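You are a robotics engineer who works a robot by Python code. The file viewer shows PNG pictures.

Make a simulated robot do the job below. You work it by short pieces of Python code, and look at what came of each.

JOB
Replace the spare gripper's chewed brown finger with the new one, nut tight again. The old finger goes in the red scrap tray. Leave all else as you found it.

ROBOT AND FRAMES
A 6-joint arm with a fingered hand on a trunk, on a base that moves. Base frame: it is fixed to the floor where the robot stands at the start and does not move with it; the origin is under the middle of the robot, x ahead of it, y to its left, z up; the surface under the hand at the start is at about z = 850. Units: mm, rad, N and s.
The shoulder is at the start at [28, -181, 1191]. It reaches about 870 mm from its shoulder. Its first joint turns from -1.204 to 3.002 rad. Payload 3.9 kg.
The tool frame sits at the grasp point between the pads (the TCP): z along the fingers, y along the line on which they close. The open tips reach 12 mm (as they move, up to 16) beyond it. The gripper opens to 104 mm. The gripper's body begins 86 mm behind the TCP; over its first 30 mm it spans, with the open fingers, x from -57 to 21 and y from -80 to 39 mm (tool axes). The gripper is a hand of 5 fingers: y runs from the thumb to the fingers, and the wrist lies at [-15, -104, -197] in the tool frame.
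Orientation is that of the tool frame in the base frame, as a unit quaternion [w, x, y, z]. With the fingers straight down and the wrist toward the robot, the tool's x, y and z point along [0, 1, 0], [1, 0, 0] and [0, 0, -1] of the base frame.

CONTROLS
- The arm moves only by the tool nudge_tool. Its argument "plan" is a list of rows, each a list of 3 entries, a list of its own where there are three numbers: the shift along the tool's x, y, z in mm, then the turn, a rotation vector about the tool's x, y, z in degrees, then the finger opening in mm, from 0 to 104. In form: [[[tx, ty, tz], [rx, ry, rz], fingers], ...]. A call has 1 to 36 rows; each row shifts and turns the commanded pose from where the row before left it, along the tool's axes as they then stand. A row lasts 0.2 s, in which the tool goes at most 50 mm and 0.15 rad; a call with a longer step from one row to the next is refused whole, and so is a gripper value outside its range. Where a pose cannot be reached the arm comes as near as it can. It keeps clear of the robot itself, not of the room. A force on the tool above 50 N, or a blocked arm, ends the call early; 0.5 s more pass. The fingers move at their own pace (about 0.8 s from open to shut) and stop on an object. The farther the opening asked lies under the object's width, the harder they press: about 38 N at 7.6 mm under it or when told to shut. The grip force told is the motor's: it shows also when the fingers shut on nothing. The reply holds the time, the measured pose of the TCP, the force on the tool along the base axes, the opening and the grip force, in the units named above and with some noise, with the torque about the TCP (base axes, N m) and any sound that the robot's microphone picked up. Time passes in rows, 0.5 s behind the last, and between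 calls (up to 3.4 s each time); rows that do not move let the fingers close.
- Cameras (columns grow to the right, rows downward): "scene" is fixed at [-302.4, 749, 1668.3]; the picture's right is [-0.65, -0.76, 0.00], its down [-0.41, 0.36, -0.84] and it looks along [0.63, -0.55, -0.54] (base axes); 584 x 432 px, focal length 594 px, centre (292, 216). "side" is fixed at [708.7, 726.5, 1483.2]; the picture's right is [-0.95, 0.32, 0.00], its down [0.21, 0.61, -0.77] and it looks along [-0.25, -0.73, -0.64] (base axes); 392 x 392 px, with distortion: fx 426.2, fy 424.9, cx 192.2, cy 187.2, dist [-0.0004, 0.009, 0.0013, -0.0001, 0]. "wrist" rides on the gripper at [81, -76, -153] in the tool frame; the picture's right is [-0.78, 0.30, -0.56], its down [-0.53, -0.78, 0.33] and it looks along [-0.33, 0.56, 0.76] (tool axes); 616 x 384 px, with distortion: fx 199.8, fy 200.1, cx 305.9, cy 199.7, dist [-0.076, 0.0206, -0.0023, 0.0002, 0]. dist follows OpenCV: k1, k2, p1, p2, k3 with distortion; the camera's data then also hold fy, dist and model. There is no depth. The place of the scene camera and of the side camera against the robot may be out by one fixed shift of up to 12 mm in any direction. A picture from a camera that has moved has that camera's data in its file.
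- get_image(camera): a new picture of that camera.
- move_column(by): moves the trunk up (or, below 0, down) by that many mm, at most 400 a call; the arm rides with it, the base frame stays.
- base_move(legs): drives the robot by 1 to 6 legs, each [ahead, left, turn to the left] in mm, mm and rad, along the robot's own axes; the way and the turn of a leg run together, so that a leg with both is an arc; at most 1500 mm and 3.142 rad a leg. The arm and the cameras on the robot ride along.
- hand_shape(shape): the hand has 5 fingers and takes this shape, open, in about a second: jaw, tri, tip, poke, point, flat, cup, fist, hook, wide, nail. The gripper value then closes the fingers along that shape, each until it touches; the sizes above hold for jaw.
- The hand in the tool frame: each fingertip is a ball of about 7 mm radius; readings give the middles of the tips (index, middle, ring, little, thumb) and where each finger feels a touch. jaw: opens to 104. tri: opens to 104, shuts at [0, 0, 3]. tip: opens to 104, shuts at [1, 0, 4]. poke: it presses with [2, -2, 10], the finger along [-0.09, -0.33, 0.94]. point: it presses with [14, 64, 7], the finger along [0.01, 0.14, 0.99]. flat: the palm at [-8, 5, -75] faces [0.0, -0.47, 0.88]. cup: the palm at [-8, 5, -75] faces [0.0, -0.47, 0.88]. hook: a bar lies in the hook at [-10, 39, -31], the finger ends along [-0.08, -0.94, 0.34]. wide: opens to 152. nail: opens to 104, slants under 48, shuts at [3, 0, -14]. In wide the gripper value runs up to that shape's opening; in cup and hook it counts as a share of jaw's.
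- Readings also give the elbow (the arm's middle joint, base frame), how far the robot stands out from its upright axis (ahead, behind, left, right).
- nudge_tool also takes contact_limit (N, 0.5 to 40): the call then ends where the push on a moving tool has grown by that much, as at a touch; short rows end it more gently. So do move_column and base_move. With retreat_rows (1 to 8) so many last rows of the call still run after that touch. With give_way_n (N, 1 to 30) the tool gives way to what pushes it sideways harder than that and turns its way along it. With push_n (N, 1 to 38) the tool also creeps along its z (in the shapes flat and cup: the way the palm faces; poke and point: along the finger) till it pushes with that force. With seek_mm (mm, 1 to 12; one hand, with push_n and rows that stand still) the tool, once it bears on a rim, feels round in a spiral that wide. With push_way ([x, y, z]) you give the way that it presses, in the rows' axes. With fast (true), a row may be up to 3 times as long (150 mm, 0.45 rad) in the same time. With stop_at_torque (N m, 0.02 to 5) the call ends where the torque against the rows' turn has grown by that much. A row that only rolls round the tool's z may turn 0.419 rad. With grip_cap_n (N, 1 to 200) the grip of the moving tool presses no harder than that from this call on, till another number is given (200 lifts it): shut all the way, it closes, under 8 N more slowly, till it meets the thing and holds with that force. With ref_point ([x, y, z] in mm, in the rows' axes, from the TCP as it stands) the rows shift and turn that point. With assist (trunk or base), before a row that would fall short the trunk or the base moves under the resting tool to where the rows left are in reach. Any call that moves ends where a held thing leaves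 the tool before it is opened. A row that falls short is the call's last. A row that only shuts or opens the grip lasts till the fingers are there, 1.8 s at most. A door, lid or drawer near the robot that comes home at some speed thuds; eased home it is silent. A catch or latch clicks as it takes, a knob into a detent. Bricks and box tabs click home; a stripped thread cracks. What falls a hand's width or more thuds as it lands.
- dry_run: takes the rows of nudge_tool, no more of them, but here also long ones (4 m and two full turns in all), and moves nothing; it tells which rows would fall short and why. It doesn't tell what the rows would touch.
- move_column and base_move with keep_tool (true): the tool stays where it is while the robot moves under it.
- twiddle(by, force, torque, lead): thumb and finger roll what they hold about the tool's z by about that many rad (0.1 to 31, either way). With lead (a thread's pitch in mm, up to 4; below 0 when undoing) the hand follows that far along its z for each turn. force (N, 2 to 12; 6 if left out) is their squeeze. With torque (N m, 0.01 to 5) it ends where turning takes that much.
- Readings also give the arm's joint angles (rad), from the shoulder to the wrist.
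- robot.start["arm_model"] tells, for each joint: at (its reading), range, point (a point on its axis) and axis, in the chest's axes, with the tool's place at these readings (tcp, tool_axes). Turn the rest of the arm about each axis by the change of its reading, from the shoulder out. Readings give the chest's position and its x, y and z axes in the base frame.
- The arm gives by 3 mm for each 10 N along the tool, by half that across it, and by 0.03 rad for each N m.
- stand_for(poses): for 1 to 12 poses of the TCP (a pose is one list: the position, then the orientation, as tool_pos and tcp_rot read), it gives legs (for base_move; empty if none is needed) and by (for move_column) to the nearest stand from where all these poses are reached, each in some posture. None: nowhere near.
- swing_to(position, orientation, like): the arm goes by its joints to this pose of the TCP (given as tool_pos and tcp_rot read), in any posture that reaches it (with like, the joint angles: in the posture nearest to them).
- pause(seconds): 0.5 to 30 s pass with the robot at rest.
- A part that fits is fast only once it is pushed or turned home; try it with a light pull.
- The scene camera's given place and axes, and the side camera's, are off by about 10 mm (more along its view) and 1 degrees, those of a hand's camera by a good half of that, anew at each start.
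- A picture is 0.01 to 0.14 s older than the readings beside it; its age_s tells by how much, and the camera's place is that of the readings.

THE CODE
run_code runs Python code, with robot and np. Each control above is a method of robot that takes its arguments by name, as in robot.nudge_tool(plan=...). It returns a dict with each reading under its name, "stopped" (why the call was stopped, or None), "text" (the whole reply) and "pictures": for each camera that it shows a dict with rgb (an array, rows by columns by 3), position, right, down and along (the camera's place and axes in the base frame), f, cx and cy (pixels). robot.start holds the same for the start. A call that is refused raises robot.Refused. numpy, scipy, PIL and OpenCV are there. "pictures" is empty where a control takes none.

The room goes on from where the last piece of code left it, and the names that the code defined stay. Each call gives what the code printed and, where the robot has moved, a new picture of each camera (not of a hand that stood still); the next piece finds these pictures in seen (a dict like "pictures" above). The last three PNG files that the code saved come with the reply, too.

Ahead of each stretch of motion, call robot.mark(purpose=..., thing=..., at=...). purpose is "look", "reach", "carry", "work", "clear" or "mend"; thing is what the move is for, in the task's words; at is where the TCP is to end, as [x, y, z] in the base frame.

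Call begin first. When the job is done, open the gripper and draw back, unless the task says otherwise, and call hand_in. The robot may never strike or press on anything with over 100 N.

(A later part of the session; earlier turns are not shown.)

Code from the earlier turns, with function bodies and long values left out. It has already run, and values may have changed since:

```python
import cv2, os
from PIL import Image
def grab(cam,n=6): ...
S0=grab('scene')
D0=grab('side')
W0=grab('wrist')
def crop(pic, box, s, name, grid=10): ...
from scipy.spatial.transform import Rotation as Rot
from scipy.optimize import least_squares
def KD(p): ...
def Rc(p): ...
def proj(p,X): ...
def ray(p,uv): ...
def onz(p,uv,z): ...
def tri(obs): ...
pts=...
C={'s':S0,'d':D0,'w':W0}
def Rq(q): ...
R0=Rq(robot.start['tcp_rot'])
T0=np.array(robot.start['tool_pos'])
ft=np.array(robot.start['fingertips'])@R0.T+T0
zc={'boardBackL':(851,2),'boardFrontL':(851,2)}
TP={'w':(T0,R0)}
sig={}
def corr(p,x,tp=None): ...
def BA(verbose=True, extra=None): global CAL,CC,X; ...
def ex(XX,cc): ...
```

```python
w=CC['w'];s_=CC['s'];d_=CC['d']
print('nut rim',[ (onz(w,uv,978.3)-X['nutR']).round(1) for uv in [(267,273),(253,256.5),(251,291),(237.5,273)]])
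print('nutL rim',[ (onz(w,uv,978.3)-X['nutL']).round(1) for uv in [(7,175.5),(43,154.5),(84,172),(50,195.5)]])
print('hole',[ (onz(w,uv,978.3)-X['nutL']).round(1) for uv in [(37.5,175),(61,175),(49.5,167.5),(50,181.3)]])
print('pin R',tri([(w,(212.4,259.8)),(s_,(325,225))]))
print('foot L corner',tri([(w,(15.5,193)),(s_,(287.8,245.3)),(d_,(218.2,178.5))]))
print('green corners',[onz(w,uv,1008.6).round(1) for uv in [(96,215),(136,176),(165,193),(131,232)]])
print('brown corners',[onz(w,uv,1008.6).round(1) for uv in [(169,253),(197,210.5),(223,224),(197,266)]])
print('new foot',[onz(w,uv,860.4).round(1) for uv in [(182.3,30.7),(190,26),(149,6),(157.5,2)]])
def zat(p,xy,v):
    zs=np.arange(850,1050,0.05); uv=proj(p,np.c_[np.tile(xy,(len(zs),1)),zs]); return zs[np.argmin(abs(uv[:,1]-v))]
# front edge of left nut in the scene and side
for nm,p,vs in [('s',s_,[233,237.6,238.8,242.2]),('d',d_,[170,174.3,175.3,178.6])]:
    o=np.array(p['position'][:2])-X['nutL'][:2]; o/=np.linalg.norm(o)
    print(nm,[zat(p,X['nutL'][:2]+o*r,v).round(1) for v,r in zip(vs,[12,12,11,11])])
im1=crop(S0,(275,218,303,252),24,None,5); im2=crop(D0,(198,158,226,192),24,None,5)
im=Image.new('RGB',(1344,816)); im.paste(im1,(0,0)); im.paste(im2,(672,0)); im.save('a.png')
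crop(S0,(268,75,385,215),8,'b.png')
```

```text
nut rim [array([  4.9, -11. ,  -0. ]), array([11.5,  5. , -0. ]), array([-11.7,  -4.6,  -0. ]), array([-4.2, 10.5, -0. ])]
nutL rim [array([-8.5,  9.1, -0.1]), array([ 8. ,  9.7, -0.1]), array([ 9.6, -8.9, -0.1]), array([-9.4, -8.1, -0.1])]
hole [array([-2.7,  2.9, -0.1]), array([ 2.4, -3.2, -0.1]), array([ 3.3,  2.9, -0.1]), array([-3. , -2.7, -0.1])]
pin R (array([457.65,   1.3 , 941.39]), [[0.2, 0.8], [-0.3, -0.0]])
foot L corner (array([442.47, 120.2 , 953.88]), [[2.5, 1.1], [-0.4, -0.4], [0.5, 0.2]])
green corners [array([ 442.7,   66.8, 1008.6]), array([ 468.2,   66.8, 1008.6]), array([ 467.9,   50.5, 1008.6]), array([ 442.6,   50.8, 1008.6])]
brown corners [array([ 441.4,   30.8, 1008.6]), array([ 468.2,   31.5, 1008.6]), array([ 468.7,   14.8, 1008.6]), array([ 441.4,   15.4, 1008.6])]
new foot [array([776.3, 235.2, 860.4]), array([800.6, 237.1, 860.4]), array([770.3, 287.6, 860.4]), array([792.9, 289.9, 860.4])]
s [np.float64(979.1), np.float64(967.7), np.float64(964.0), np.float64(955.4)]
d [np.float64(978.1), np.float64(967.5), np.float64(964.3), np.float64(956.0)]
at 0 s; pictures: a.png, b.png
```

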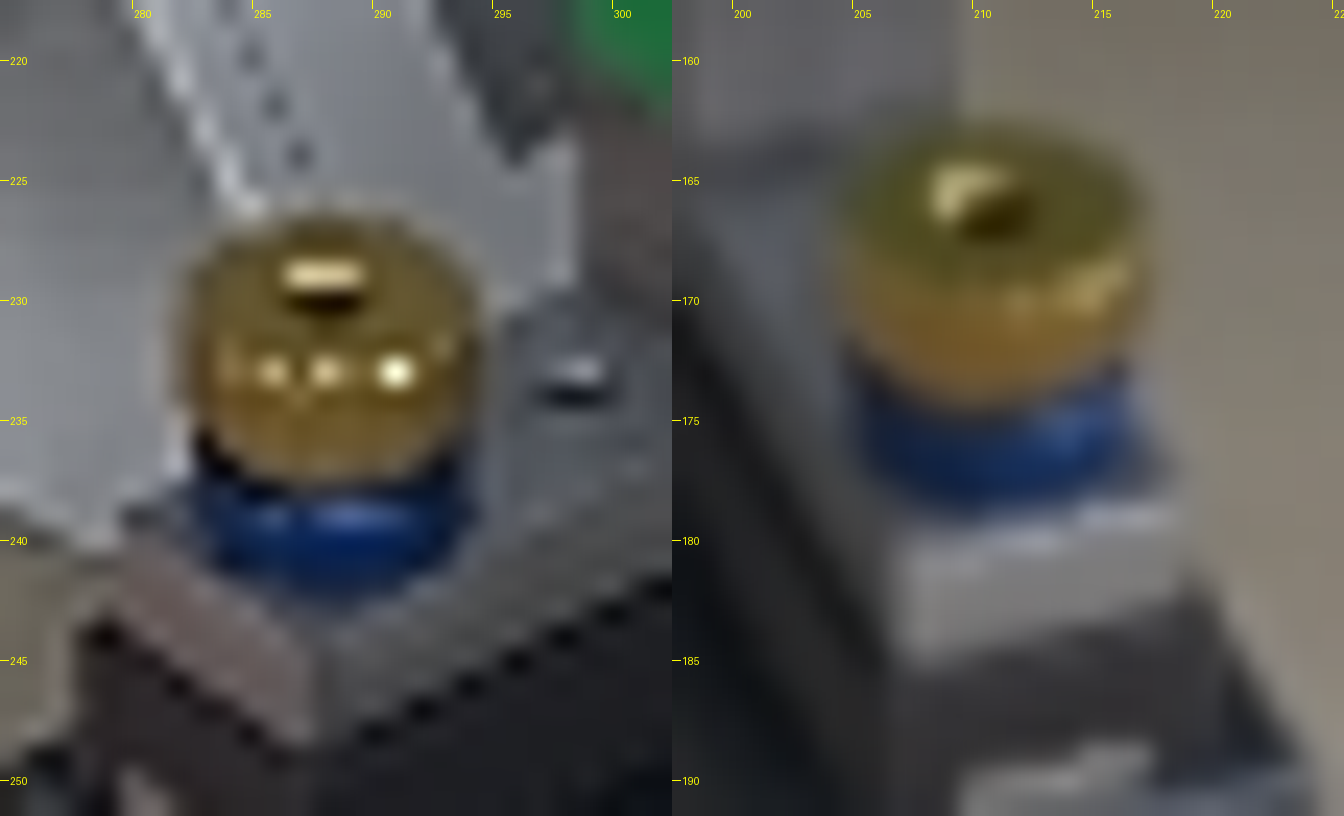

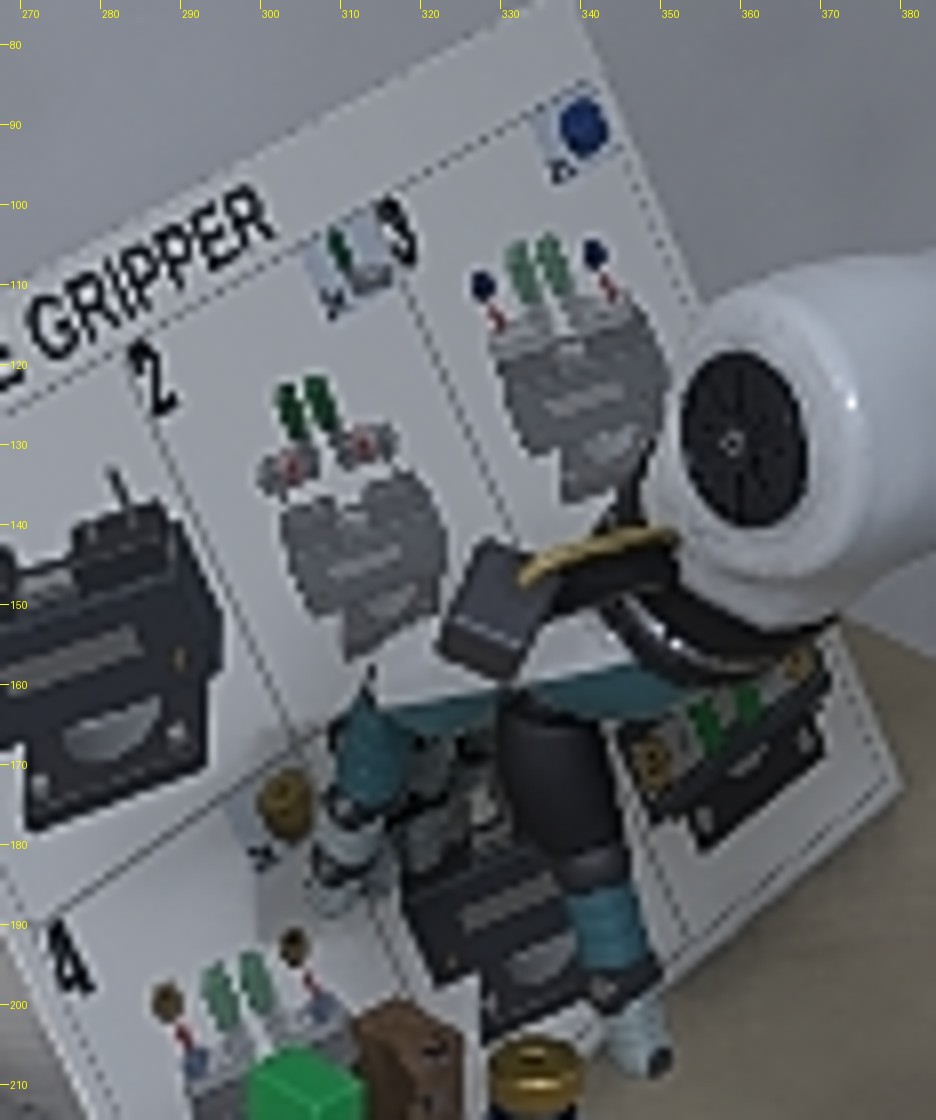

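```python
def Ryaw(deg):
    return Rot.from_euler('z',deg,degrees=True).as_matrix()@np.array([[0,1,0],[1,0,0],[0,0,-1.]])
def qof(R):
    q=Rot.from_matrix(R).as_quat(); q=np.r_[q[3],q[:3]]; return q if q[1]>=0 else -q
def pose(p,yaw=0): return [float(a) for a in p]+[float(a) for a in qof(Ryaw(yaw))]
print('table edge',[onz(s_,uv,850).round(0) for uv in [(133,431),(250,375),(385,303),(5,270)]], [onz(d_,uv,850).round(0) for uv in [(195,88),(391,345)]])
allp=[pose((456,-25,975)),pose((456,23,1050)),pose((610,340,905)),pose((781,298,900),7),pose((781,298,960),7),pose((456,-130,855))]
for ps in [allp,allp[:3],allp[3:5],allp[:5]]:
    try:
        r=robot.stand_for(poses=ps); print(r['text'])
    except Exception as e: print('ERR',e)
```

```text
table edge [array([329., 546., 850.]), array([298., 332., 850.]), array([267.,   9., 850.]), array([889., 558., 850.])] [array([ 286., -473.,  850.]), array([288., 488., 850.])]
legs: None
by: None
legs: [[-75.0, 225.0, 0.0], [0.0, 0.0, 0.262]]
by: -200.0
legs: [[150.0, 75.0, 0.0], [0.0, 0.0, 0.524]]
by: -100.0
legs: None
by: None
at 0 s; pictures: scene, wrist, side
```

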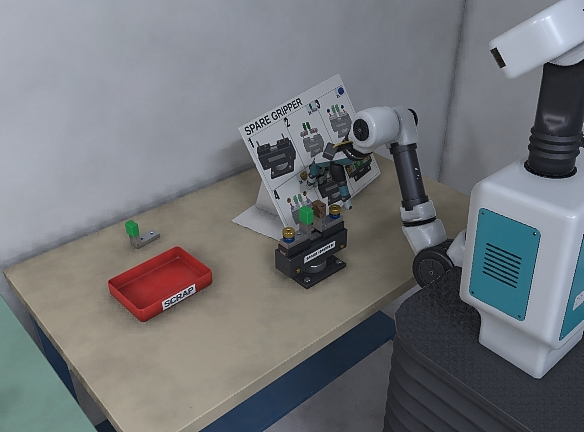

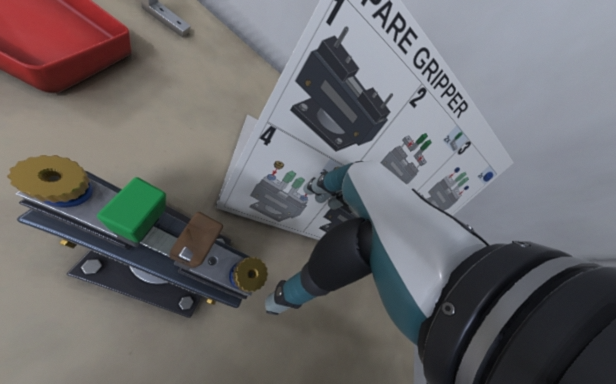

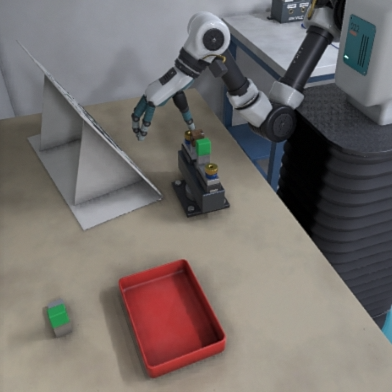

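```python
AM=robot.start['arm_model']
AT=np.array(AM['at']);RG=np.array(AM['range']);PT=np.array(AM['point']);AX=np.array(AM['axis'],float)
TA=np.array(AM['tool_axes']).T; U,_,V=np.linalg.svd(TA); TA=U@V
def fkc(q,pts_=False):
    R=np.eye(3);t=np.zeros(3);out=[]
    for i in range(7):
        out.append(R@PT[i]+t)
        if i==2: continue
        Ri=Rot.from_rotvec(AX[i]/np.linalg.norm(AX[i])*(q[i]-AT[i])).as_matrix()
        t=t+R@(PT[i]-Ri@PT[i]); R=R@Ri
    if pts_: return np.array(out)
    return R@np.array(AM['tcp'])+t,R@TA
CH0=(np.array(robot.start['chest position']),np.array(robot.start['chest axes']).T)
def fk(q,ch=CH0):
    p,R=fkc(q); return ch[1]@p+ch[0],ch[1]@R
print(fk(AT))
idx=[0,1,3,4,5,6]
def ik(p,R,q0,ch=CH0,lim=True):
    def f(x):
        q=np.zeros(7);q[idx]=x; a,B=fk(q,ch); return np.r_[(a-p)/200,Rot.from_matrix(B@R.T).as_rotvec()]
    x0=np.array(q0)[idx]
    if lim: s=least_squares(f,np.clip(x0,RG[idx,0]+1e-4,RG[idx,1]-1e-4),bounds=(RG[idx,0],RG[idx,1]))
    else: s=least_squares(f,x0)
    q=np.zeros(7);q[idx]=s.x; return q,np.linalg.norm(s.fun[:3])*200,np.degrees(np.linalg.norm(s.fun[3:]))
for p in [(456,-25,1010),(456,-25,975),(456,-25,958),(456,23,995),(456,23,1050),(456,-130,855),(400,-130,855),(456,200,855),(610,340,905),(570,280,905)]:
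    print(p,*ik(np.array(p),Ryaw(0),AT,lim=False))
```

```text
(array([503.62, -55.62, 981.96]), array([[ 0.  ,  1.  ,  0.  ],
       [ 1.  , -0.  , -0.01],
       [-0.01,  0.  , -1.  ]]))
(456, -25, 1010) [ 0.5  -0.59  0.    2.3   2.51  1.96  2.73] 5.81327811471933e-07 1.6771360474565992e-07
(456, -25, 975) [ 0.4  -0.58  0.    2.29  2.57  1.86  2.76] 4.0791997836882066e-08 1.1384886908379011e-08
(456, -25, 958) [ 0.35 -0.56  0.    2.28  2.6   1.82  2.78] 2.7867831816640056e-08 5.832625204358174e-09
(456, 23, 995) [ 0.31 -0.99  0.    2.25  2.26  1.58  2.59] 4.2131734494237876e-10 7.237829603241401e-11
(456, 23, 1050) [ 0.5  -0.98  0.    2.25  2.17  1.75  2.59] 6.9285914818062e-10 7.665492973449506e-11
(456, -130, 855) [0.23 0.13 0.   2.15 3.26 1.67 3.21] 1.2279188519255872e-06 2.3505363775597382e-07
(400, -130, 855) [0.09 0.17 0.   2.33 3.28 1.7  3.26] 3.22710657350198e-10 4.9967534126188665e-11
(456, 200, 855) [-0.1  -1.28  0.    1.71  1.99  0.8   2.96] 3.4004420999395824e-08 5.1812520119548306e-09
(610, 340, 905) [ 1.29 -0.73  0.    0.32  2.48  0.99  3.93] 31.11515751107568 7.888448170377519
(570, 280, 905) [-1.3  -2.23  0.    0.7   2.57 -0.67  1.33] 3.361922282293228e-07 4.723478121498801e-08
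at 0 s; pictures: none, as the robot has not moved
```

```python
crop(S0,(300,230,584,432),4,'a.png',20)
crop(D0,(190,0,392,392),3,'b.png',20)
crop(S0,(0,230,300,432),4,'c.png',20)
```

```text
at 0 s; pictures: a.png, b.png, c.png
```

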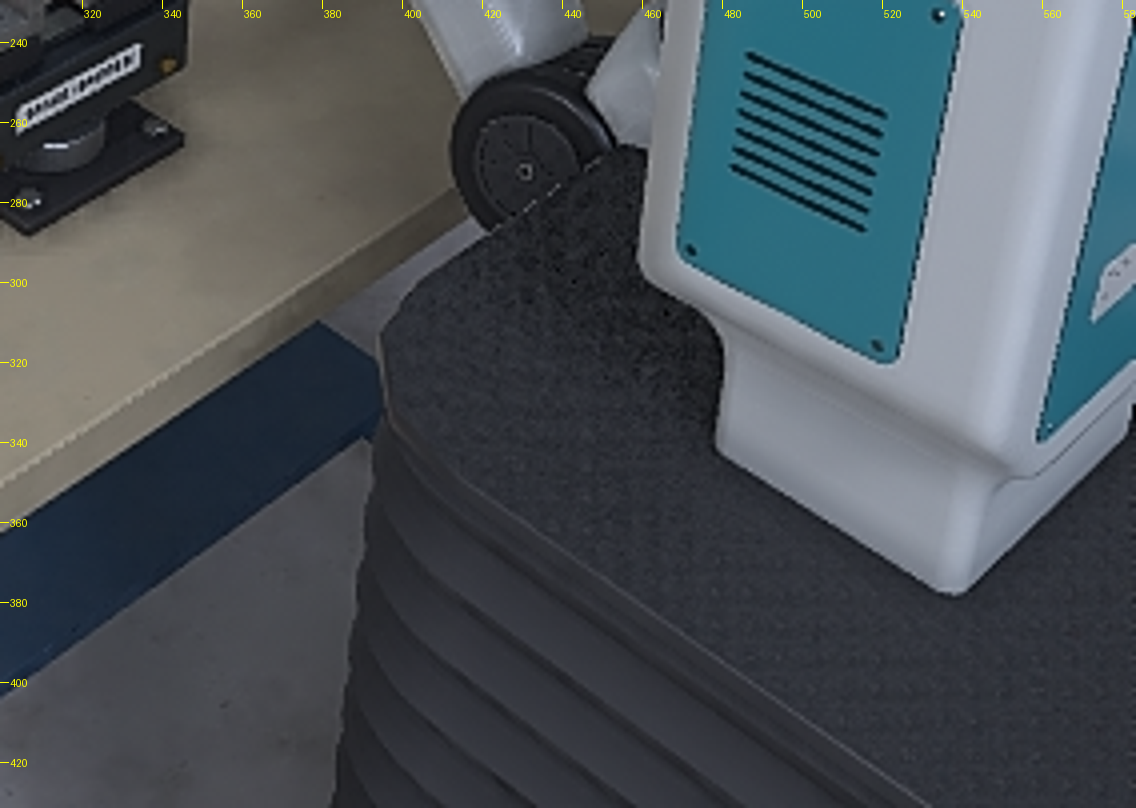

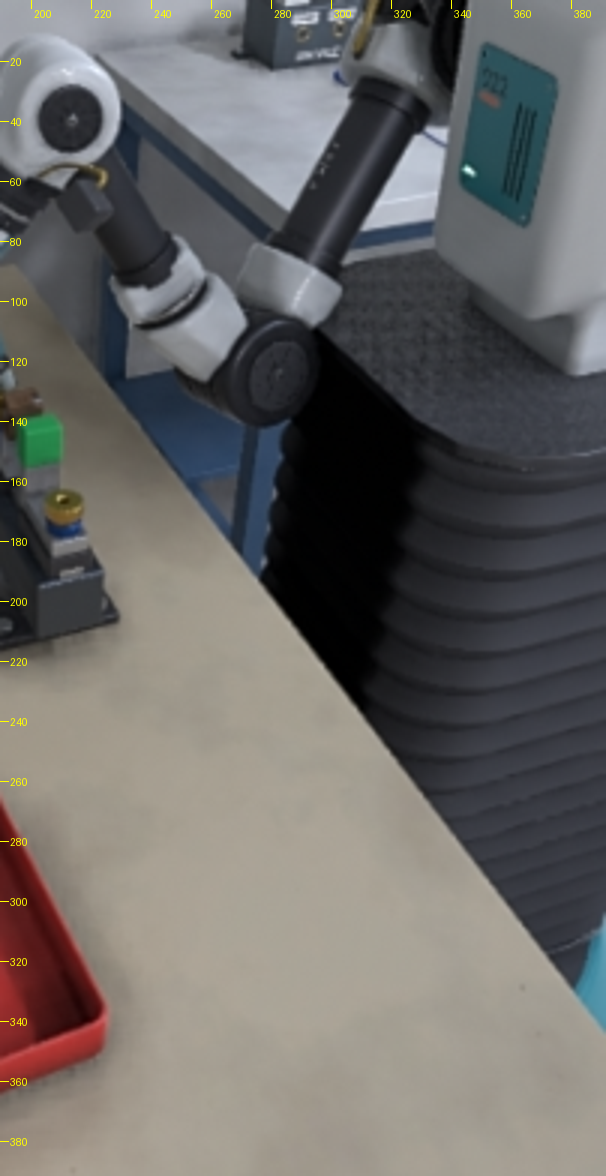

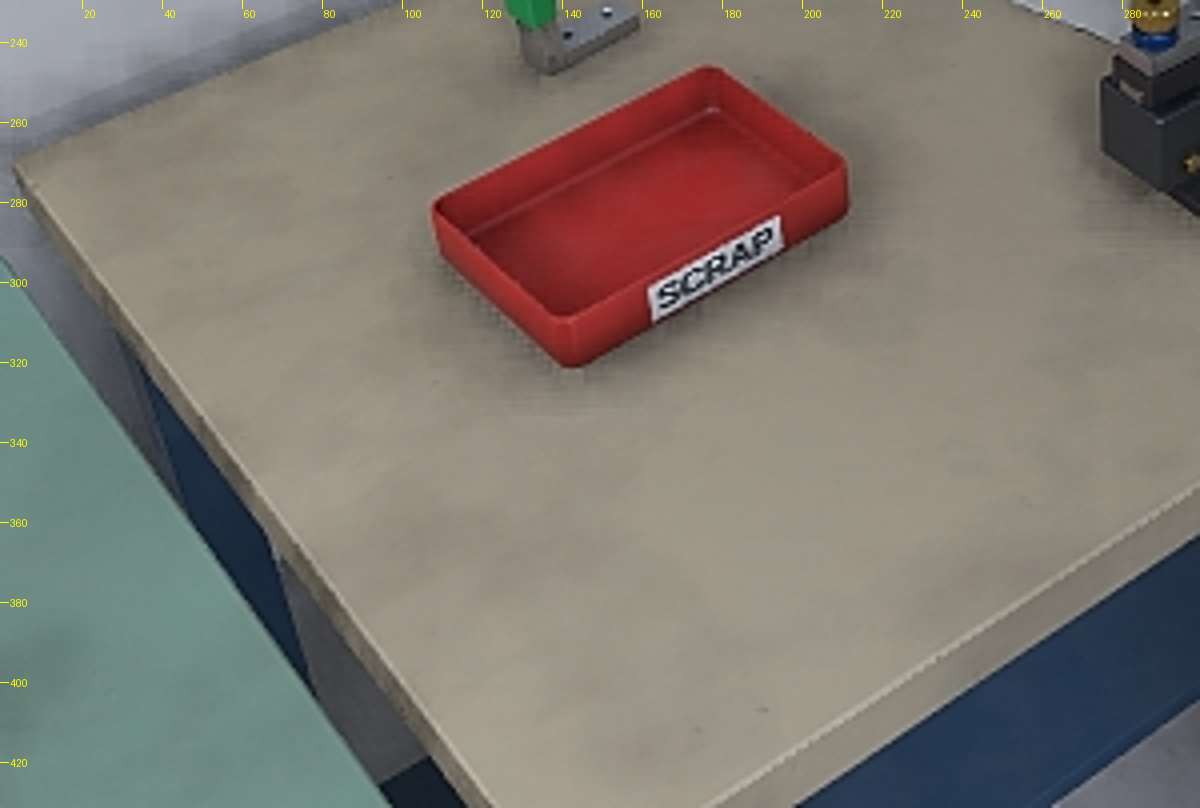

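```python
print('table edge',[onz(s_,uv,850).round(0) for uv in [(177,431),(300,350),(410,277)]])
print('torso corner',tri([(s_,(478.5,342.5)),(d_,(381,123.5))]))
for z in [930,960,990]:
    print(z,'scene',[onz(s_,uv,z).round(0)[:2] for uv in [(450,268),(425,287),(402,302),(394.5,315),(397,334),(413,348),(530,430)]])
    print(z,'side',[onz(d_,uv,z).round(0)[:2] for uv in [(298,111),(328,139),(345,150),(365,154),(391,152),(306,87),(333,83)]])
print('beam',[[onz(s_,uv,z).round(0)[:2] for uv in [(379,310),(300,362),(390,339),(300,403)]] for z in (150,200,750)])
print('base skirt',[onz(d_,(375,318),z).round(0) for z in (250,300,350,400)])
```

```text
table edge [array([282., 493., 850.]), array([284., 226., 850.]), array([287., -94., 850.])]
torso corner (array([ 22.87,  71.33, 970.02]), [[0.6, -1.3], [0.4, 0.9]])
930 scene [array([196., -94.]), array([192., -10.]), array([193.,  55.]), array([179.,  92.]), array([145., 125.]), array([105., 130.]), array([-111.,  128.])]
930 side [array([ 130., -107.]), array([131.,  34.]), array([120.,  86.]), array([ 87., 114.]), array([ 26., 127.]), array([  38., -223.]), array([ -49., -220.])]
960 scene [array([176., -60.]), array([172.,  20.]), array([173.,  83.]), array([159., 119.]), array([127., 150.]), array([ 89., 155.]), array([-119.,  153.])]
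960 side [array([162., -61.]), array([162.,  72.]), array([152., 122.]), array([121., 148.]), array([ 64., 160.]), array([  75., -170.]), array([  -8., -168.])]
990 scene [array([156., -26.]), array([152.,  51.]), array([153., 111.]), array([140., 145.]), array([108., 175.]), array([ 72., 180.]), array([-126.,  178.])]
990 side [array([193., -15.]), array([194., 111.]), array([184., 157.]), array([155., 182.]), array([101., 193.]), array([ 112., -118.]), array([  34., -115.])]
beam [[array([ 741., -575.]), array([ 743., -183.]), array([ 615., -493.]), array([616., -70.])], [array([ 707., -531.]), array([ 709., -152.]), array([ 585., -452.]), array([586., -43.])], [array([330., -53.]), array([331., 184.]), array([253.,  -3.]), array([254., 252.])]]
base skirt [array([-127.,  156.,  250.]), array([-93., 180., 300.]), array([-59., 203., 350.]), array([-25., 227., 400.])]
at 0 s; pictures: none, as the robot has not moved
```

```python
def chest(bx,by,h,dz):
    Rz=Rot.from_euler('z',h,degrees=True).as_matrix()
    return (Rz@(CH0[0]-np.array([-0.5,0.5,0]))+np.array([bx,by,dz]),Rz@CH0[1])
AXn=AX.copy()
for i in idx: AXn[i]/=np.linalg.norm(AXn[i])
def rod(a,t):
    K=np.array([[0,-a[2],a[1]],[a[2],0,-a[0]],[-a[1],a[0],0]]); return np.eye(3)+np.sin(t)*K+(1-np.cos(t))*K@K
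def fkJ(q):
    R=np.eye(3);t=np.zeros(3);P=[];A=[]
    for i in idx:
        P.append(R@PT[i]+t);A.append(R@AXn[i])
        Ri=rod(AXn[i],q[i]-AT[i]); t=t+R@(PT[i]-Ri@PT[i]); R=R@Ri
    p=R@np.array(AM['tcp'])+t; P=np.array(P);A=np.array(A)
    return p,R@TA,np.r_[np.cross(A,p-P).T/200,A.T],P
def ikf(p,R,q0,ch):
    p=ch[1].T@(np.array(p,float)-ch[0]);R=ch[1].T@R;q=np.array(q0,float)
    for it in range(40):
        a,B,J,P=fkJ(q); e=np.r_[(p-a)/200,cv2.Rodrigues(R@B.T)[0].ravel()]
        if np.linalg.norm(e)<1e-4: break
        dq=np.linalg.solve(J.T@J+1e-3*np.eye(6),J.T@e); dq*=min(1,0.4/abs(dq).max()); q[idx]+=dq
    ok=np.linalg.norm(e)<3e-3
    m=min((q-RG[:,0])[idx].min(),(RG[:,1]-q)[idx].min())
    return q,(m if ok else -9),ch[1]@P[2]+ch[0]
print(ikf(T0,R0,AT,CH0))
A=[((456,-25,958),0),((456,-25,1010),0),((456,23,995),0),((456,23,1045),0)]
res=[]
for bx in (-90,-60,-30,0,30):
  for by in range(0,300,30):
    for h in (-30,-15,0,15,30):
      for dz in (0,60,120):
        ch=chest(bx,by,h,dz); m=min(ikf(p,Ryaw(y),AT,ch)[1] for p,y in A[::3])
        res.append((round(m,2),bx,by,h,dz))
res.sort(reverse=True); print(res[:25]); print([r for r in res if r[3]==0][:15])
```

```text
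(array([ 0.59, -0.25,  0.  ,  2.09,  2.87,  1.95,  3.01]), np.float64(-0.008474811608479182), array([ 214.6 , -100.69,  928.07]))
[(np.float64(-0.06), -60, 30, 0, 0), (np.float64(-0.07), -60, 30, 0, 60), (np.float64(-0.08), -90, 30, 0, 0), (np.float64(-0.08), -90, 0, 0, 120), (np.float64(-0.09), -90, 30, 0, 60), (np.float64(-0.09), -90, 0, 0, 60), (np.float64(-0.09), -90, 0, 0, 0), (np.float64(-0.1), -60, 30, 0, 120), (np.float64(-0.11), -90, 30, 0, 120), (np.float64(-0.13), -30, 30, 0, 120), (np.float64(-0.13), -90, 90, -15, 120), (np.float64(-0.14), 0, 60, 0, 0), (np.float64(-0.14), -30, 120, -15, 0), (np.float64(-0.14), -90, 90, -15, 60), (np.float64(-0.14), -90, 90, -15, 0), (np.float64(-0.16), -30, 60, 0, 0), (np.float64(-0.16), -60, 120, -15, 0), (np.float64(-0.16), -60, 0, 0, 120), (np.float64(-0.17), 0, 60, 0, 60), (np.float64(-0.17), -30, 120, -15, 60), (np.float64(-0.17), -30, 30, 0, 60), (np.float64(-0.17), -30, 30, 0, 0), (np.float64(-0.17), -90, 180, -30, 0), (np.float64(-0.17), -90, 120, -15, 0), (np.float64(-0.18), 30, 60, 0, 120)]
[(np.float64(-0.06), -60, 30, 0, 0), (np.float64(-0.07), -60, 30, 0, 60), (np.float64(-0.08), -90, 30, 0, 0), (np.float64(-0.08), -90, 0, 0, 120), (np.float64(-0.09), -90, 30, 0, 60), (np.float64(-0.09), -90, 0, 0, 60), (np.float64(-0.09), -90, 0, 0, 0), (np.float64(-0.1), -60, 30, 0, 120), (np.float64(-0.11), -90, 30, 0, 120), (np.float64(-0.13), -30, 30, 0, 120), (np.float64(-0.14), 0, 60, 0, 0), (np.float64(-0.16), -30, 60, 0, 0), (np.float64(-0.16), -60, 0, 0, 120), (np.float64(-0.17), 0, 60, 0, 60), (np.float64(-0.17), -30, 30, 0, 60)]
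at 0 s; pictures: none, as the robot has not moved
```

```python
rng=np.random.default_rng(0)
def allik(p,R,ch,n=60):
    sols=[]
    for i in range(n):
        q0=RG[:,0]+rng.random(7)*(RG[:,1]-RG[:,0])
        q,m,e=ikf(p,R,q0,ch)
        if m==-9: continue
        q=(q+np.pi)%(2*np.pi)-np.pi
        m=min((q-RG[:,0])[idx].min(),(RG[:,1]-q)[idx].min())
        if m>-0.3 and not any(abs(q-s[0]).max()<0.05 for s in sols): sols.append((q,round(m,2),e.round(0)))
    return sols
print('start');[print('  ',*s) for s in allik(T0,R0,CH0)]
for st in [(0,0,0,0),(0,150,0,0),(0,250,0,0),(-75,225,15,-200),(-60,200,0,0),(0,150,0,-100)]:
    print(st)
    for p in [(456,-25,975),(456,23,1045)]:
        [print('  ',p,*s) for s in allik(p,Ryaw(0),chest(*st))]
for st in [(150,75,30,-100),(70,450,0,0),(70,350,15,0),(70,300,25,0),(70,450,0,-60)]:
    print(st)
    for p in [(781,298,900)]:
        [print('  ',p,*s) for s in allik(p,Ryaw(7),chest(*st))]
```

```text
start
   [ 0.59 -0.25  0.    2.09  2.87  1.95  3.01] -0.01 [ 215. -101.  928.]
(0, 0, 0, 0)
   (456, -25, 975) [ 0.39 -0.58  0.    2.29  2.56  1.86  2.75] -0.18 [145.   1. 939.]
(0, 150, 0, 0)
   (456, -25, 975) [ 0.55  0.39  0.    2.2  -2.71  1.98 -2.89] 0.02 [ 196. -159.  934.]
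   (456, -25, 975) [ 0.55 -0.31  0.    2.22 -0.34 -2.02 -0.21] -0.01 [201.  69. 925.]
   (456, -25, 975) [-0.52  2.72  0.    2.35  0.29 -0.49  2.48] -0.16 [ 221. -167. 1426.]
   (456, 23, 1045) [ 0.76 -0.54  0.    2.14 -0.63 -2.09 -0.32] -0.13 [232. 137. 990.]
   (456, 23, 1045) [ 0.76  0.13  0.    2.23 -2.97  2.27 -3.04] -0.27 [261. -74. 958.]
(0, 250, 0, 0)
   (456, -25, 975) [-0.42  2.18  0.    2.34  0.64 -0.61  1.68] 0.17 [ 145. -203. 1344.]
   (456, -25, 975) [ 0.47  0.88  0.    2.06 -2.3   1.65 -2.77] 0.23 [ 139. -187. 1008.]
   (456, -25, 975) [-0.44  2.6   0.    2.02 -1.92  0.22 -1.71] -0.04 [ 193. -101. 1425.]
   (456, -25, 975) [ 0.46  0.32  0.    2.29  0.34 -2.01  0.23] 0.0 [177. -36. 913.]
   (456, 23, 1045) [ 0.74  0.63  0.    2.11 -2.43  2.03 -2.8 ] -0.02 [ 219. -127. 1001.]
   (456, 23, 1045) [-0.26  2.51  0.    2.4   0.83 -0.47  1.82] 0.06 [ 142. -129. 1434.]
   (456, 23, 1045) [ 0.75 -0.01  0.    2.25 -0.01 -2.29 -0.01] -0.28 [260.  71. 952.]
   (456, 23, 1045) [-0.27  2.68  0.    2.04 -1.32  0.25 -2.22] -0.12 [ 157.  -78. 1461.]
(-75, 225, 15, -200)
   (456, -25, 975) [ 0.12  2.22  0.    1.76 -1.23  0.92 -2.62] 0.34 [  88. -192. 1193.]
   (456, -25, 975) [ 0.17  2.27  0.    2.17  1.67 -0.86  1.  ] 0.3 [  73. -186. 1206.]
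   (456, -25, 975) [ 1.07  0.99  0.    1.79 -2.24  2.09 -2.81] -0.08 [ 236. -166.  918.]
   (456, 23, 1045) [ 0.11  2.77  0.    2.    2.32 -0.65  0.69] -0.2 [  48.  -55. 1300.]
   (456, 23, 1045) [ 0.08  2.5   0.    1.68 -0.9   0.89 -2.72] 0.07 [  78. -128. 1256.]
(-60, 200, 0, 0)
   (456, -25, 975) [ 0.64  0.49  0.    1.94 -2.63  1.81 -2.97] 0.04 [ 150. -139.  961.]
   (456, -25, 975) [ 0.63 -0.02  0.    2.04 -0.02 -1.96 -0.01] 0.05 [171.  23. 927.]
   (456, -25, 975) [-0.58  2.62  0.    2.13  0.41 -0.34  2.25] -0.06 [ 167. -146. 1402.]
   (456, -25, 975) [-0.58  2.85  0.    1.82 -1.45  0.08 -1.97] -0.28 [ 185.  -77. 1425.]
   (456, 23, 1045) [ 0.83  0.3   0.    1.98 -2.8   2.07 -3.01] -0.06 [209. -81. 983.]
   (456, 23, 1045) [ 0.83 -0.22  0.    1.99 -0.26 -2.1  -0.1 ] -0.09 [213.  91. 978.]
(0, 150, 0, -100)
   (456, -25, 975) [ 0.87 -0.29  0.    2.17 -0.38 -2.29 -0.22] -0.29 [277.  62. 891.]
   (456, -25, 975) [ 0.87  0.37  0.    2.15 -2.67  2.26 -2.88] -0.25 [ 271. -151.  896.]
   (456, -25, 975) [-0.2   2.82  0.    2.4   0.79 -0.27  2.12] -0.26 [ 141. -135. 1386.]
(150, 75, 30, -100)
   (781, 298, 900) [ 0.99 -0.07  0.    1.43  2.84  1.74 -2.85] 0.03 [499.  91. 916.]
   (781, 298, 900) [ 1.   -0.33  0.    1.24 -0.54 -1.61  0.42] 0.08 [447. 159. 929.]
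(70, 450, 0, 0)
   (781, 298, 900) [ 1.   -0.12  0.    0.99 -0.05 -1.29 -0.05] 0.28 [ 381.  309. 1020.]
   (781, 298, 900) [ 1.01  0.11  0.    0.96 -2.95  1.26  2.95] -0.09 [ 382.  231. 1021.]
(70, 350, 15, 0)
   (781, 298, 900) [ 0.87  0.25  0.    1.23 -2.98  1.39 -3.1 ] -0.11 [408. 167. 989.]
   (781, 298, 900) [ 0.87 -0.02  0.    1.25 -0.1  -1.4   0.13] 0.38 [392. 255. 981.]
(70, 300, 25, 0)
   (781, 298, 900) [ 0.79  0.39  0.    1.34 -2.94  1.45 -2.95] -0.08 [430. 128. 981.]
   (781, 298, 900) [ 0.79  0.1   0.    1.37 -0.09 -1.47  0.25] 0.5 [404. 219. 963.]
   (781, 298, 900) [-1.02  2.79  0.    1.24 -0.75  0.19 -2.5 ] -0.22 [ 483.  166. 1309.]
   (781, 298, 900) [-0.99  2.78  0.    1.55  0.75 -0.2   2.29] -0.22 [ 481.  162. 1316.]
(70, 450, 0, -60)
   (781, 298, 900) [ 1.08  0.11  0.    1.01 -2.96  1.39  2.97] -0.1 [394. 230. 983.]
   (781, 298, 900) [ 1.08 -0.13  0.    1.05 -0.04 -1.42 -0.05] 0.28 [393. 310. 983.]
at 0 s; pictures: none, as the robot has not moved
```

```python
import itertools,time
t=time.time()
QF=np.array([0.55,-0.1,0,2.0,-0.1,-1.8,-0.1])
res=[]
for dz,x,y,yaw in itertools.product((0,80,150),(400,460,520,580),(-200,-160,-120,-80,-40,0),(-60,-45,-30,-15,0,15,30,45)):
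    q,m,e=ikf((x,y,975),Ryaw(yaw),AT,chest(0,0,0,dz)); res.append((round(float(m),2),dz,x,y,yaw,q.round(2),e.round(0)))
res.sort(key=lambda r:-r[0])
for r in res[:20]: print(r)
print(time.time()-t)
```

```text
(0.01, 80, 460, -40, 0, array([ 0.25, -0.39,  0.  ,  2.21,  2.79,  1.7 ,  2.91]), array([112., -55., 975.]))
(0.0, 0, 460, -80, -15, array([ 0.45, -0.4 ,  0.  ,  2.32,  2.55,  1.96,  2.99]), array([170., -53., 919.]))
(-0.0, 0, 520, -40, 0, array([ 0.6 , -0.3 ,  0.  ,  2.03,  2.83,  1.9 ,  3.  ]), array([215., -85., 934.]))
(-0.01, 150, 460, -40, 0, array([ 0.13, -0.33,  0.  ,  2.09,  2.87,  1.49,  2.98]), array([  78.,  -75., 1030.]))
(-0.03, 80, 520, -40, 0, array([ 0.43, -0.28,  0.  ,  1.97,  2.88,  1.67,  3.03]), array([169., -92., 984.]))
(-0.04, 80, 460, 0, 15, array([ 0.26, -0.43,  0.  ,  2.14,  2.9 ,  1.69,  2.72]), array([116., -43., 982.]))
(-0.04, 80, 520, 0, 0, array([ 0.41, -0.44,  0.  ,  1.94,  2.72,  1.6 ,  2.98]), array([156., -41., 999.]))
(-0.04, 150, 520, 0, 0, array([ 0.31, -0.39,  0.  ,  1.84,  2.78,  1.42,  3.04]), array([ 130.,  -57., 1051.]))
(-0.05, 0, 460, -40, 0, array([ 0.44, -0.45,  0.  ,  2.28,  2.68,  1.94,  2.83]), array([165., -38., 924.]))
(-0.06, 150, 400, -40, 0, array([-0.09, -0.46,  0.  ,  2.29,  2.83,  1.44,  2.84]), array([  11.,  -36., 1043.]))
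(-0.07, 150, 520, -40, 0, array([ 0.32, -0.24,  0.  ,  1.87,  2.91,  1.47,  3.07]), array([ 138., -102., 1038.]))
(-0.08, 0, 460, 0, 15, array([ 0.45, -0.48,  0.  ,  2.21,  2.81,  1.93,  2.69]), array([165., -28., 930.]))
(-0.08, 0, 520, 0, 0, array([ 0.57, -0.48,  0.  ,  2.  ,  2.65,  1.81,  2.94]), array([197., -29., 948.]))
(-0.08, 0, 580, 0, 0, array([ 0.74, -0.34,  0.  ,  1.73,  2.79,  1.75,  3.09]), array([247., -70., 966.]))
(-0.09, 0, 400, -40, 15, array([ 0.36, -0.35,  0.  ,  2.44,  2.93,  2.1 ,  2.71]), array([147., -67., 903.]))
(-0.09, 0, 520, -40, -15, array([ 0.57, -0.45,  0.  ,  2.05,  2.51,  1.84,  3.09]), array([198., -37., 945.]))
(-0.09, 150, 400, -80, -15, array([-0.08, -0.4 ,  0.  ,  2.33,  2.71,  1.48,  3.09]), array([  14.,  -54., 1035.]))
(-0.1, 0, 460, -80, 0, array([ 0.51, -0.16,  0.  ,  2.27,  2.96,  2.05,  3.02]), array([ 194., -129.,  908.]))
(-0.1, 0, 520, 0, 15, array([ 0.62, -0.33,  0.  ,  1.95,  2.96,  1.87,  2.85]), array([218., -74., 940.]))
(-0.1, 0, 580, -40, 0, array([ 0.75, -0.22,  0.  ,  1.76,  2.92,  1.79,  3.1 ]), array([ 255., -110.,  958.]))
2.6544716358184814
at 0 s; pictures: none, as the robot has not moved
```

```python
t=time.time()
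A=[((456,-25,958),0),((456,23,1045),0)]
B=[((781,298,900),7),((781,298,940),7)]
res=[]
for bx,by,h in itertools.product((0,35,70),range(200,560,40),(-10,0,10,20,30)):
    best=[]
    for S in (A,B):
        best.append([min(ikf(p,Ryaw(y),QF,chest(bx,by,h,dz))[1] for p,y in S) for dz in (0,50,100,150)])
    b=np.array(best)
    res.append((round(float(min(b[0].max(),b[1].max())),2),round(float(b.min(0).max()),2),bx,by,h,b.round(2).tolist()))
res.sort(key=lambda r:-r[0])
for r in res[:14]: print(r)
print()
res.sort(key=lambda r:-r[1])
for r in res[:8]: print(r)
res=[]
for bx,by,h,dz in itertools.product((-60,-30,0,35,70),range(160,400,40),(0,),(50,100,150)):
    res.append((round(float(min(ikf(p,Ryaw(y),QF,chest(bx,by,h,dz))[1] for p,y in A)),2),bx,by,h,dz))
res.sort(key=lambda r:-r[0]); print(res[:20])
print(time.time()-t)
```

```text
(0.23, 0.22, 70, 520, -10, [[0.47, -9.0, 0.48, 0.53], [0.22, 0.23, -9.0, -9.0]])
(0.16, 0.16, 70, 480, -10, [[-9.0, 0.35, 0.37, 0.42], [0.15, 0.16, -9.0, -9.0]])
(0.15, -9.0, 35, 360, 0, [[-9.0, -9.0, -9.0, 0.2], [0.14, 0.15, -9.0, -9.0]])
(0.09, -9.0, 35, 320, 0, [[-9.0, 0.07, 0.1, 0.16], [0.09, -9.0, -9.0, -9.0]])
(0.09, 0.09, 70, 440, -10, [[0.26, 0.26, 0.28, 0.33], [0.08, 0.09, -9.0, -9.0]])
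(0.04, -9.0, 70, 320, 0, [[-9.0, -9.0, -9.0, 0.04], [0.05, 0.05, 0.07, -9.0]])
(0.03, -9.0, 35, 240, 10, [[-9.0, -9.0, -0.05, 0.03], [0.13, 0.14, -9.0, -9.0]])
(0.03, 0.03, 70, 400, -10, [[0.14, 0.18, 0.21, 0.26], [0.02, 0.03, -9.0, -9.0]])
(0.01, -0.02, 70, 280, 0, [[-9.0, -0.17, -0.02, 0.04], [-0.01, -0.0, 0.01, -9.0]])
(-0.03, -0.11, 70, 200, 10, [[-9.0, -0.34, -0.11, -0.03], [0.03, 0.04, 0.06, -9.0]])
(-0.03, -0.03, 70, 360, -10, [[-0.14, 0.0, 0.14, 0.22], [-0.04, -0.03, -9.0, -9.0]])
(-0.05, -0.28, 70, 240, 0, [[-0.46, -0.28, -0.08, 0.07], [-0.06, -0.05, -9.0, -9.0]])
(-0.08, -0.08, 70, 240, 10, [[-9.0, -9.0, -9.0, -0.08], [0.09, 0.1, 0.11, 0.12]])
(-0.1, -0.34, 70, 320, -10, [[-0.34, -0.18, -0.01, 0.17], [-0.1, -9.0, -9.0, -9.0]])

(0.23, 0.22, 70, 520, -10, [[0.47, -9.0, 0.48, 0.53], [0.22, 0.23, -9.0, -9.0]])
(0.16, 0.16, 70, 480, -10, [[-9.0, 0.35, 0.37, 0.42], [0.15, 0.16, -9.0, -9.0]])
(0.09, 0.09, 70, 440, -10, [[0.26, 0.26, 0.28, 0.33], [0.08, 0.09, -9.0, -9.0]])
(0.03, 0.03, 70, 400, -10, [[0.14, 0.18, 0.21, 0.26], [0.02, 0.03, -9.0, -9.0]])
(0.01, -0.02, 70, 280, 0, [[-9.0, -0.17, -0.02, 0.04], [-0.01, -0.0, 0.01, -9.0]])
(-0.03, -0.03, 70, 360, -10, [[-0.14, 0.0, 0.14, 0.22], [-0.04, -0.03, -9.0, -9.0]])
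(-0.08, -0.08, 70, 240, 10, [[-9.0, -9.0, -9.0, -0.08], [0.09, 0.1, 0.11, 0.12]])
(-0.03, -0.11, 70, 200, 10, [[-9.0, -0.34, -0.11, -0.03], [0.03, 0.04, 0.06, -9.0]])
[(0.43, -30, 360, 0, 150), (0.41, -60, 360, 0, 150), (0.34, -60, 320, 0, 150), (0.32, -30, 320, 0, 150), (0.32, 0, 360, 0, 150), (0.3, -30, 360, 0, 100), (0.29, -60, 280, 0, 150), (0.29, 0, 320, 0, 150), (0.28, -60, 240, 0, 150), (0.28, -60, 360, 0, 100), (0.26, 0, 360, 0, 100), (0.25, -30, 280, 0, 150), (0.24, -30, 240, 0, 150), (0.24, 0, 360, 0, 50), (0.22, 0, 280, 0, 150), (0.2, 0, 240, 0, 150), (0.2, 35, 360, 0, 150), (0.19, -60, 200, 0, 150), (0.19, -60, 320, 0, 100), (0.18, 0, 320, 0, 100)]
40.003671169281006
at 0 s; pictures: none, as the robot has not moved
```

```python
def ikf(p,R,q0,ch,n=60):
    p=ch[1].T@(np.array(p,float)-ch[0]);R=ch[1].T@R;q=np.array(q0,float)
    for it in range(n):
        a,B,J,P=fkJ(q); e=np.r_[(p-a)/200,cv2.Rodrigues(R@B.T)[0].ravel()]
        ne=np.linalg.norm(e)
        if ne<2e-4: break
        dq=np.linalg.solve(J.T@J+(0.05*ne**2+1e-6)*np.eye(6),J.T@e); dq*=min(1,0.25/abs(dq).max()); q[idx]+=dq
    ok=ne<3e-3
    m=min((q-RG[:,0])[idx].min(),(RG[:,1]-q)[idx].min())
    return q,(round(float(m),2) if ok else -9),(ch[1]@P[2]+ch[0]).round(0),round(float(np.linalg.svd(J)[1][-1]),3),np.sign(np.linalg.det(J))
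for st in [(0,200,0,150),(0,280,0,150),(-60,200,0,150),(-60,280,0,150),(0,280,-10,150),(0,300,-15,140),(-100,200,0,150)]:
    print(st)
    for p in [(456,-25,975),(456,23,1045),(430,-120,856),(430,200,856)]:
        print('  ',p,*ikf(p,Ryaw(0),QF,chest(*st)))
for st in [(0,280,25,0),(0,280,25,75),(0,280,30,150),(30,280,25,75),(30,280,20,75),(0,200,30,75),(50,240,25,150),(60,260,22,140)]:
    print(st)
    for p,y in [((781,298,900),7),((781,298,960),7),((600,330,900),7)]:
        print('  ',p,*ikf(p,Ryaw(y),QF,chest(*st)))
print('green table',[onz(s_,uv,z).round(0) for z in (750,850) for uv in [(0,294),(97,431)]])
th=np.radians(np.arange(0,100,15))
print(proj(s_,np.c_[284*np.cos(th),284*np.sin(th),0*th+250]).round(0).tolist(),proj(s_,[284,284,250]))
print(proj(d_,np.c_[284*np.cos(th),284*np.sin(th),0*th+250]).round(0).tolist())
```

```text
(0, 200, 0, 150)
   (456, -25, 975) [ 0.17 -0.02  0.    2.11 -0.02 -1.57 -0.01] 0.38 [  91.   24. 1015.] 0.366 -1.0
   (456, 23, 1045) [ 0.33 -0.28  0.    2.18 -0.27 -1.77 -0.16] 0.12 [ 139.  110. 1042.] 0.333 -1.0
   (430, -120, 856) [-0.07  0.35  0.    1.88  0.28 -1.08  0.12] 0.63 [  16.  -96. 1029.] 0.441 -1.0
   (430, 200, 856) [-0.06 -0.75  0.    1.66 -0.7  -0.86 -0.08] -0.35 [  28.  244. 1098.] 0.348 -1.0
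(0, 280, 0, 150)
   (456, -25, 975) [ 0.11  0.39  0.    2.1   0.32 -1.46  0.2 ] 0.41 [  70.  -28. 1037.] 0.33 -1.0
   (456, 23, 1045) [ 0.28  0.17  0.    2.23  0.16 -1.78  0.11] 0.22 [ 127.   42. 1029.] 0.278 -1.0
   (430, -120, 856) [-0.09  0.62  0.    1.78  0.52 -0.94  0.15] 0.74 [  15.  -93. 1070.] 0.419 -1.0
   (430, 200, 856) [-0.04 -0.54  0.    1.8  -0.45 -1.03 -0.14] -0.13 [  28.  267. 1055.] 0.418 -1.0
(-60, 200, 0, 150)
   (456, -25, 975) [ 0.33 -0.01  0.    1.9  -0.01 -1.51 -0.  ] 0.39 [  83.   23. 1029.] 0.442 -1.0
   (456, 23, 1045) [ 0.46 -0.21  0.    1.97 -0.21 -1.7  -0.08] 0.19 [ 120.   89. 1054.] 0.408 -1.0
   (430, -120, 856) [ 0.14  0.28  0.    1.69  0.27 -1.1   0.04] 0.69 [  20.  -75. 1026.] 0.475 -1.0
   (430, 200, 856) [ 0.15 -0.62  0.    1.47 -0.67 -0.92  0.08] -0.22 [  20.  211. 1076.] 0.374 -1.0
(-60, 280, 0, 150)
   (456, -25, 975) [ 0.3   0.29  0.    1.88  0.27 -1.46  0.09] 0.55 [  72.    3. 1040.] 0.423 -1.0
   (456, 23, 1045) [ 0.44  0.12  0.    2.    0.12 -1.72  0.05] 0.29 [ 115.   58. 1046.] 0.374 -1.0
   (430, -120, 856) [ 0.15  0.5   0.    1.58  0.5  -1.01  0.  ] 0.9 [  21.  -60. 1054.] 0.444 -1.0
   (430, 200, 856) [ 0.15 -0.44  0.    1.61 -0.43 -1.04 -0.02] -0.04 [  22.  240. 1045.] 0.433 -1.0
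(0, 280, -10, 150)
   (456, -25, 975) [ 0.3   0.04  0.    1.96  0.15 -1.55 -0.13] 0.45 [  96.   63. 1026.] 0.413 -1.0
   (456, 23, 1045) [ 0.42 -0.17  0.    2.07 -0.06 -1.78 -0.2 ] 0.23 [ 144.  127. 1045.] 0.361 -1.0
   (430, -120, 856) [ 0.16  0.34  0.    1.67  0.43 -1.11 -0.16] 0.74 [  34.  -21. 1032.] 0.466 -1.0
   (430, 200, 856) [-0.01 -0.69  0.    1.69 -0.5  -0.96 -0.31] -0.29 [  42.  301. 1084.] 0.399 -1.0
(0, 300, -15, 140)
   (456, -25, 975) [ 0.38 -0.02  0.    1.89  0.14 -1.57 -0.22] 0.38 [ 109.   90. 1026.] 0.436 -1.0
   (456, 23, 1045) [ 0.49 -0.22  0.    1.99 -0.06 -1.78 -0.27] 0.18 [ 153.  147. 1048.] 0.383 -1.0
   (430, -120, 856) [ 0.27  0.27  0.    1.59  0.43 -1.17 -0.27] 0.67 [  49.    9. 1024.] 0.484 -1.0
   (430, 200, 856) [ 0.01 -0.72  0.    1.69 -0.48 -1.   -0.41] -0.32 [  52.  324. 1081.] 0.409 -1.0
(-100, 200, 0, 150)
   (456, -25, 975) [ 0.44 -0.01  0.    1.74 -0.01 -1.46 -0.  ] 0.39 [  76.   22. 1043.] 0.488 -1.0
   (456, 23, 1045) [ 0.55 -0.18  0.    1.81 -0.18 -1.64 -0.04] 0.22 [ 106.   77. 1066.] 0.46 -1.0
   (430, -120, 856) [ 0.27  0.25  0.    1.53  0.25 -1.09 -0.01] 0.65 [  22.  -63. 1033.] 0.485 -1.0
   (430, 200, 856) [ 0.29 -0.55  0.    1.32 -0.63 -0.93  0.16] -0.15 [  19.  191. 1072.] 0.381 -1.0
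(0, 280, 25, 0)
   (781, 298, 900) [ 1.05  0.1   0.    0.87 -0.1  -1.22  0.25] 0.5 [ 380.  221. 1033.] 0.347 -1.0
   (781, 298, 960) [ 1.12  0.1   0.    0.93 -0.1  -1.35  0.23] 0.5 [ 390.  225. 1055.] 0.363 -1.0
   (600, 330, 900) [ 0.58 -0.17  0.    1.74 -0.36 -1.62  0.22] 0.23 [248. 257. 922.] 0.49 -1.0
(0, 280, 25, 75)
   (781, 298, 900) [ 1.01  0.09  0.    0.69 -0.12 -1.01  0.29] 0.49 [ 373.  220. 1096.] 0.273 -1.0
   (781, 298, 960) [ 1.04  0.1   0.    0.84 -0.1  -1.19  0.26] 0.5 [ 378.  220. 1104.] 0.338 -1.0
   (600, 330, 900) [ 0.47 -0.15  0.    1.64 -0.34 -1.42  0.27] 0.25 [221. 239. 976.] 0.508 -1.0
(0, 280, 30, 150)
   (781, 298, 900) [ 0.95  0.18  0.    0.55 -0.09 -0.81  0.34] 0.51 [ 378.  221. 1156.] 0.201 -1.0
   (781, 298, 960) [ 0.91  0.19  0.    0.82 -0.06 -1.05  0.31] 0.59 [ 374.  214. 1146.] 0.332 -1.0
   (600, 330, 900) [ 0.34 -0.03  0.    1.57 -0.28 -1.24  0.41] 0.37 [ 212.  205. 1031.] 0.499 -1.0
(30, 280, 25, 75)
   (781, 298, 900) [ 0.87  0.08  0.    0.96 -0.12 -1.14  0.29] 0.48 [ 377.  213. 1057.] 0.412 -1.0
   (781, 298, 960) [ 0.92  0.08  0.    1.08 -0.11 -1.3   0.27] 0.48 [ 386.  216. 1070.] 0.448 -1.0
   (600, 330, 900) [ 0.39 -0.21  0.    1.75 -0.39 -1.44  0.24] 0.19 [223. 246. 969.] 0.486 -1.0
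(30, 280, 20, 75)
   (781, 298, 900) [ 0.95 -0.02  0.    0.82 -0.18 -1.07  0.27] 0.38 [ 374.  219. 1078.] 0.347 -1.0
   (781, 298, 960) [ 0.99 -0.02  0.    0.95 -0.17 -1.24  0.24] 0.38 [ 381.  222. 1089.] 0.397 -1.0
   (600, 330, 900) [ 0.43 -0.32  0.    1.67 -0.45 -1.39  0.18] 0.08 [214. 264. 983.] 0.491 -1.0
(0, 200, 30, 75)
   (781, 298, 900) [ 1.08  0.06  0.    0.55 -0.22 -0.96  0.43] 0.46 [ 382.  187. 1115.] 0.207 -1.0
   (781, 298, 960) [ 1.09  0.06  0.    0.73 -0.2  -1.15  0.38] 0.47 [ 383.  187. 1118.] 0.29 -1.0
   (600, 330, 900) [ 0.53 -0.22  0.    1.52 -0.46 -1.38  0.38] 0.18 [227. 204. 989.] 0.518 -1.0
(50, 240, 25, 150)
   (781, 298, 900) [ 0.84 -0.01  0.    0.76 -0.24 -0.93  0.4 ] 0.4 [ 380.  195. 1124.] 0.331 -1.0
   (781, 298, 960) [ 0.84 -0.01  0.    0.96 -0.22 -1.12  0.35] 0.39 [ 380.  196. 1125.] 0.42 -1.0
   (600, 330, 900) [ 0.31 -0.31  0.    1.56 -0.51 -1.19  0.33] 0.1 [ 206.  222. 1042.] 0.47 -1.0
(60, 260, 22, 140)
   (781, 298, 900) [ 0.81 -0.04  0.    0.86 -0.23 -0.98  0.35] 0.37 [ 377.  205. 1106.] 0.379 -1.0
   (781, 298, 960) [ 0.82 -0.04  0.    1.04 -0.21 -1.17  0.3 ] 0.36 [ 380.  207. 1110.] 0.452 -1.0
   (600, 330, 900) [ 0.29 -0.35  0.    1.62 -0.51 -1.21  0.25] 0.05 [ 203.  244. 1034.] 0.468 -1.0
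green table [array([950., 575., 750.]), array([449., 571., 750.]), array([814., 594., 850.]), array([367., 590., 850.])]
[[364.0, 470.0], [347.0, 490.0], [335.0, 515.0], [331.0, 545.0], [334.0, 578.0], [347.0, 613.0], [369.0, 646.0]] [[280.78 541.44]]
[[241.0, 314.0], [253.0, 332.0], [271.0, 348.0], [294.0, 360.0], [319.0, 368.0], [344.0, 370.0], [367.0, 365.0]]
at 0 s; pictures: none, as the robot has not moved
```

```python
ch1=chest(-40,250,0,145)
for p in [(456,-25,975),(456,-25,1070),(456,23,1000),(456,23,1070),(430,-120,856),(430,-170,856)]:
    print('  ',p,*ikf(p,Ryaw(0),QF,ch1))
qe=ikf((456,-25,1070),Ryaw(0),QF,ch1)[0]
def pathinfo(qa,qb,ch,show=True):
    pa=fk(qa,ch)[0];pb=fk(qb,ch)[0];dm=0
    for s in np.linspace(0,1,11):
        q=qa+(qb-qa)*s;p,R=fk(q,ch); u=np.clip((p-pa)@(pb-pa)/((pb-pa)@(pb-pa)),0,1); d=np.linalg.norm(p-pa-u*(pb-pa)); dm=max(dm,d)
        if show: print(round(s,1),p.round(0),R[:,2].round(2),round(d), 'cam',(p+R@[81,-76,-153]).round(0))
    return dm
pathinfo(AT,qe,ch1)
print('board top left',onz(s_,(237.7,127.8),1108.6))
```

```text
(456, -25, 975) [ 0.26  0.2   0.    1.98  0.18 -1.52  0.08] 0.49 [  81.    3. 1024.] 0.396 -1.0
   (456, -25, 1070) [ 0.44  0.23  0.    2.1   0.23 -1.81  0.12] 0.19 [ 133.   -8. 1047.] 0.309 -1.0
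   (456, 23, 1000) [ 0.32 -0.01  0.    2.02 -0.01 -1.63 -0.  ] 0.38 [ 101.   70. 1024.] 0.39 -1.0
   (456, 23, 1070) [ 0.47 -0.01  0.    2.1  -0.01 -1.85 -0.  ] 0.16 [ 146.   71. 1043.] 0.335 -1.0
   (430, -120, 856) [ 0.07  0.46  0.    1.71  0.42 -1.05  0.07] 0.8 [  18.  -79. 1040.] 0.452 -1.0
   (430, -170, 856) [ 0.07  0.59  0.    1.63  0.57 -0.97  0.04] 0.88 [  19. -116. 1061.] 0.426 -1.0
0.0 [ 464.  194. 1127.] [ 0.   -0.01 -1.  ] 0 cam [ 388.  276. 1279.]
0.1 [ 525.   92. 1158.] [ 0.24 -0.46 -0.85] 85 cam [ 424.  233. 1232.]
0.2 [ 545.   -1. 1230.] [ 0.29 -0.86 -0.42] 172 cam [ 451.  161. 1199.]
0.3 [ 531.  -47. 1325.] [ 0.16 -0.97  0.2 ] 263 cam [ 461.   74. 1198.]
0.4 [ 508.  -29. 1411.] [-0.   -0.66  0.75] 335 cam [ 448.    2. 1234.]
0.5 [ 496.   38. 1452.] [-0.06 -0.05  1.  ] 356 cam [ 423.  -30. 1292.]
0.6 [ 506.  116. 1429.] [0.06 0.58 0.81] 315 cam [ 401.  -15. 1341.]
0.7 [ 530.  160. 1346.] [0.25 0.93 0.28] 231 cam [ 394.   29. 1355.]
0.8 [ 543.  144. 1233.] [ 0.37  0.86 -0.36] 140 cam [ 398.   68. 1328.]
0.9 [ 521.   72. 1131.] [ 0.29  0.47 -0.84] 70 cam [ 398.   77. 1274.]
1.0 [ 456.  -25. 1070.] [-0. -0. -1.] 0 cam [ 380.   56. 1223.]
board top left [ 684.5    56.01 1108.6 ]
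at 0 s; pictures: none, as the robot has not moved
```

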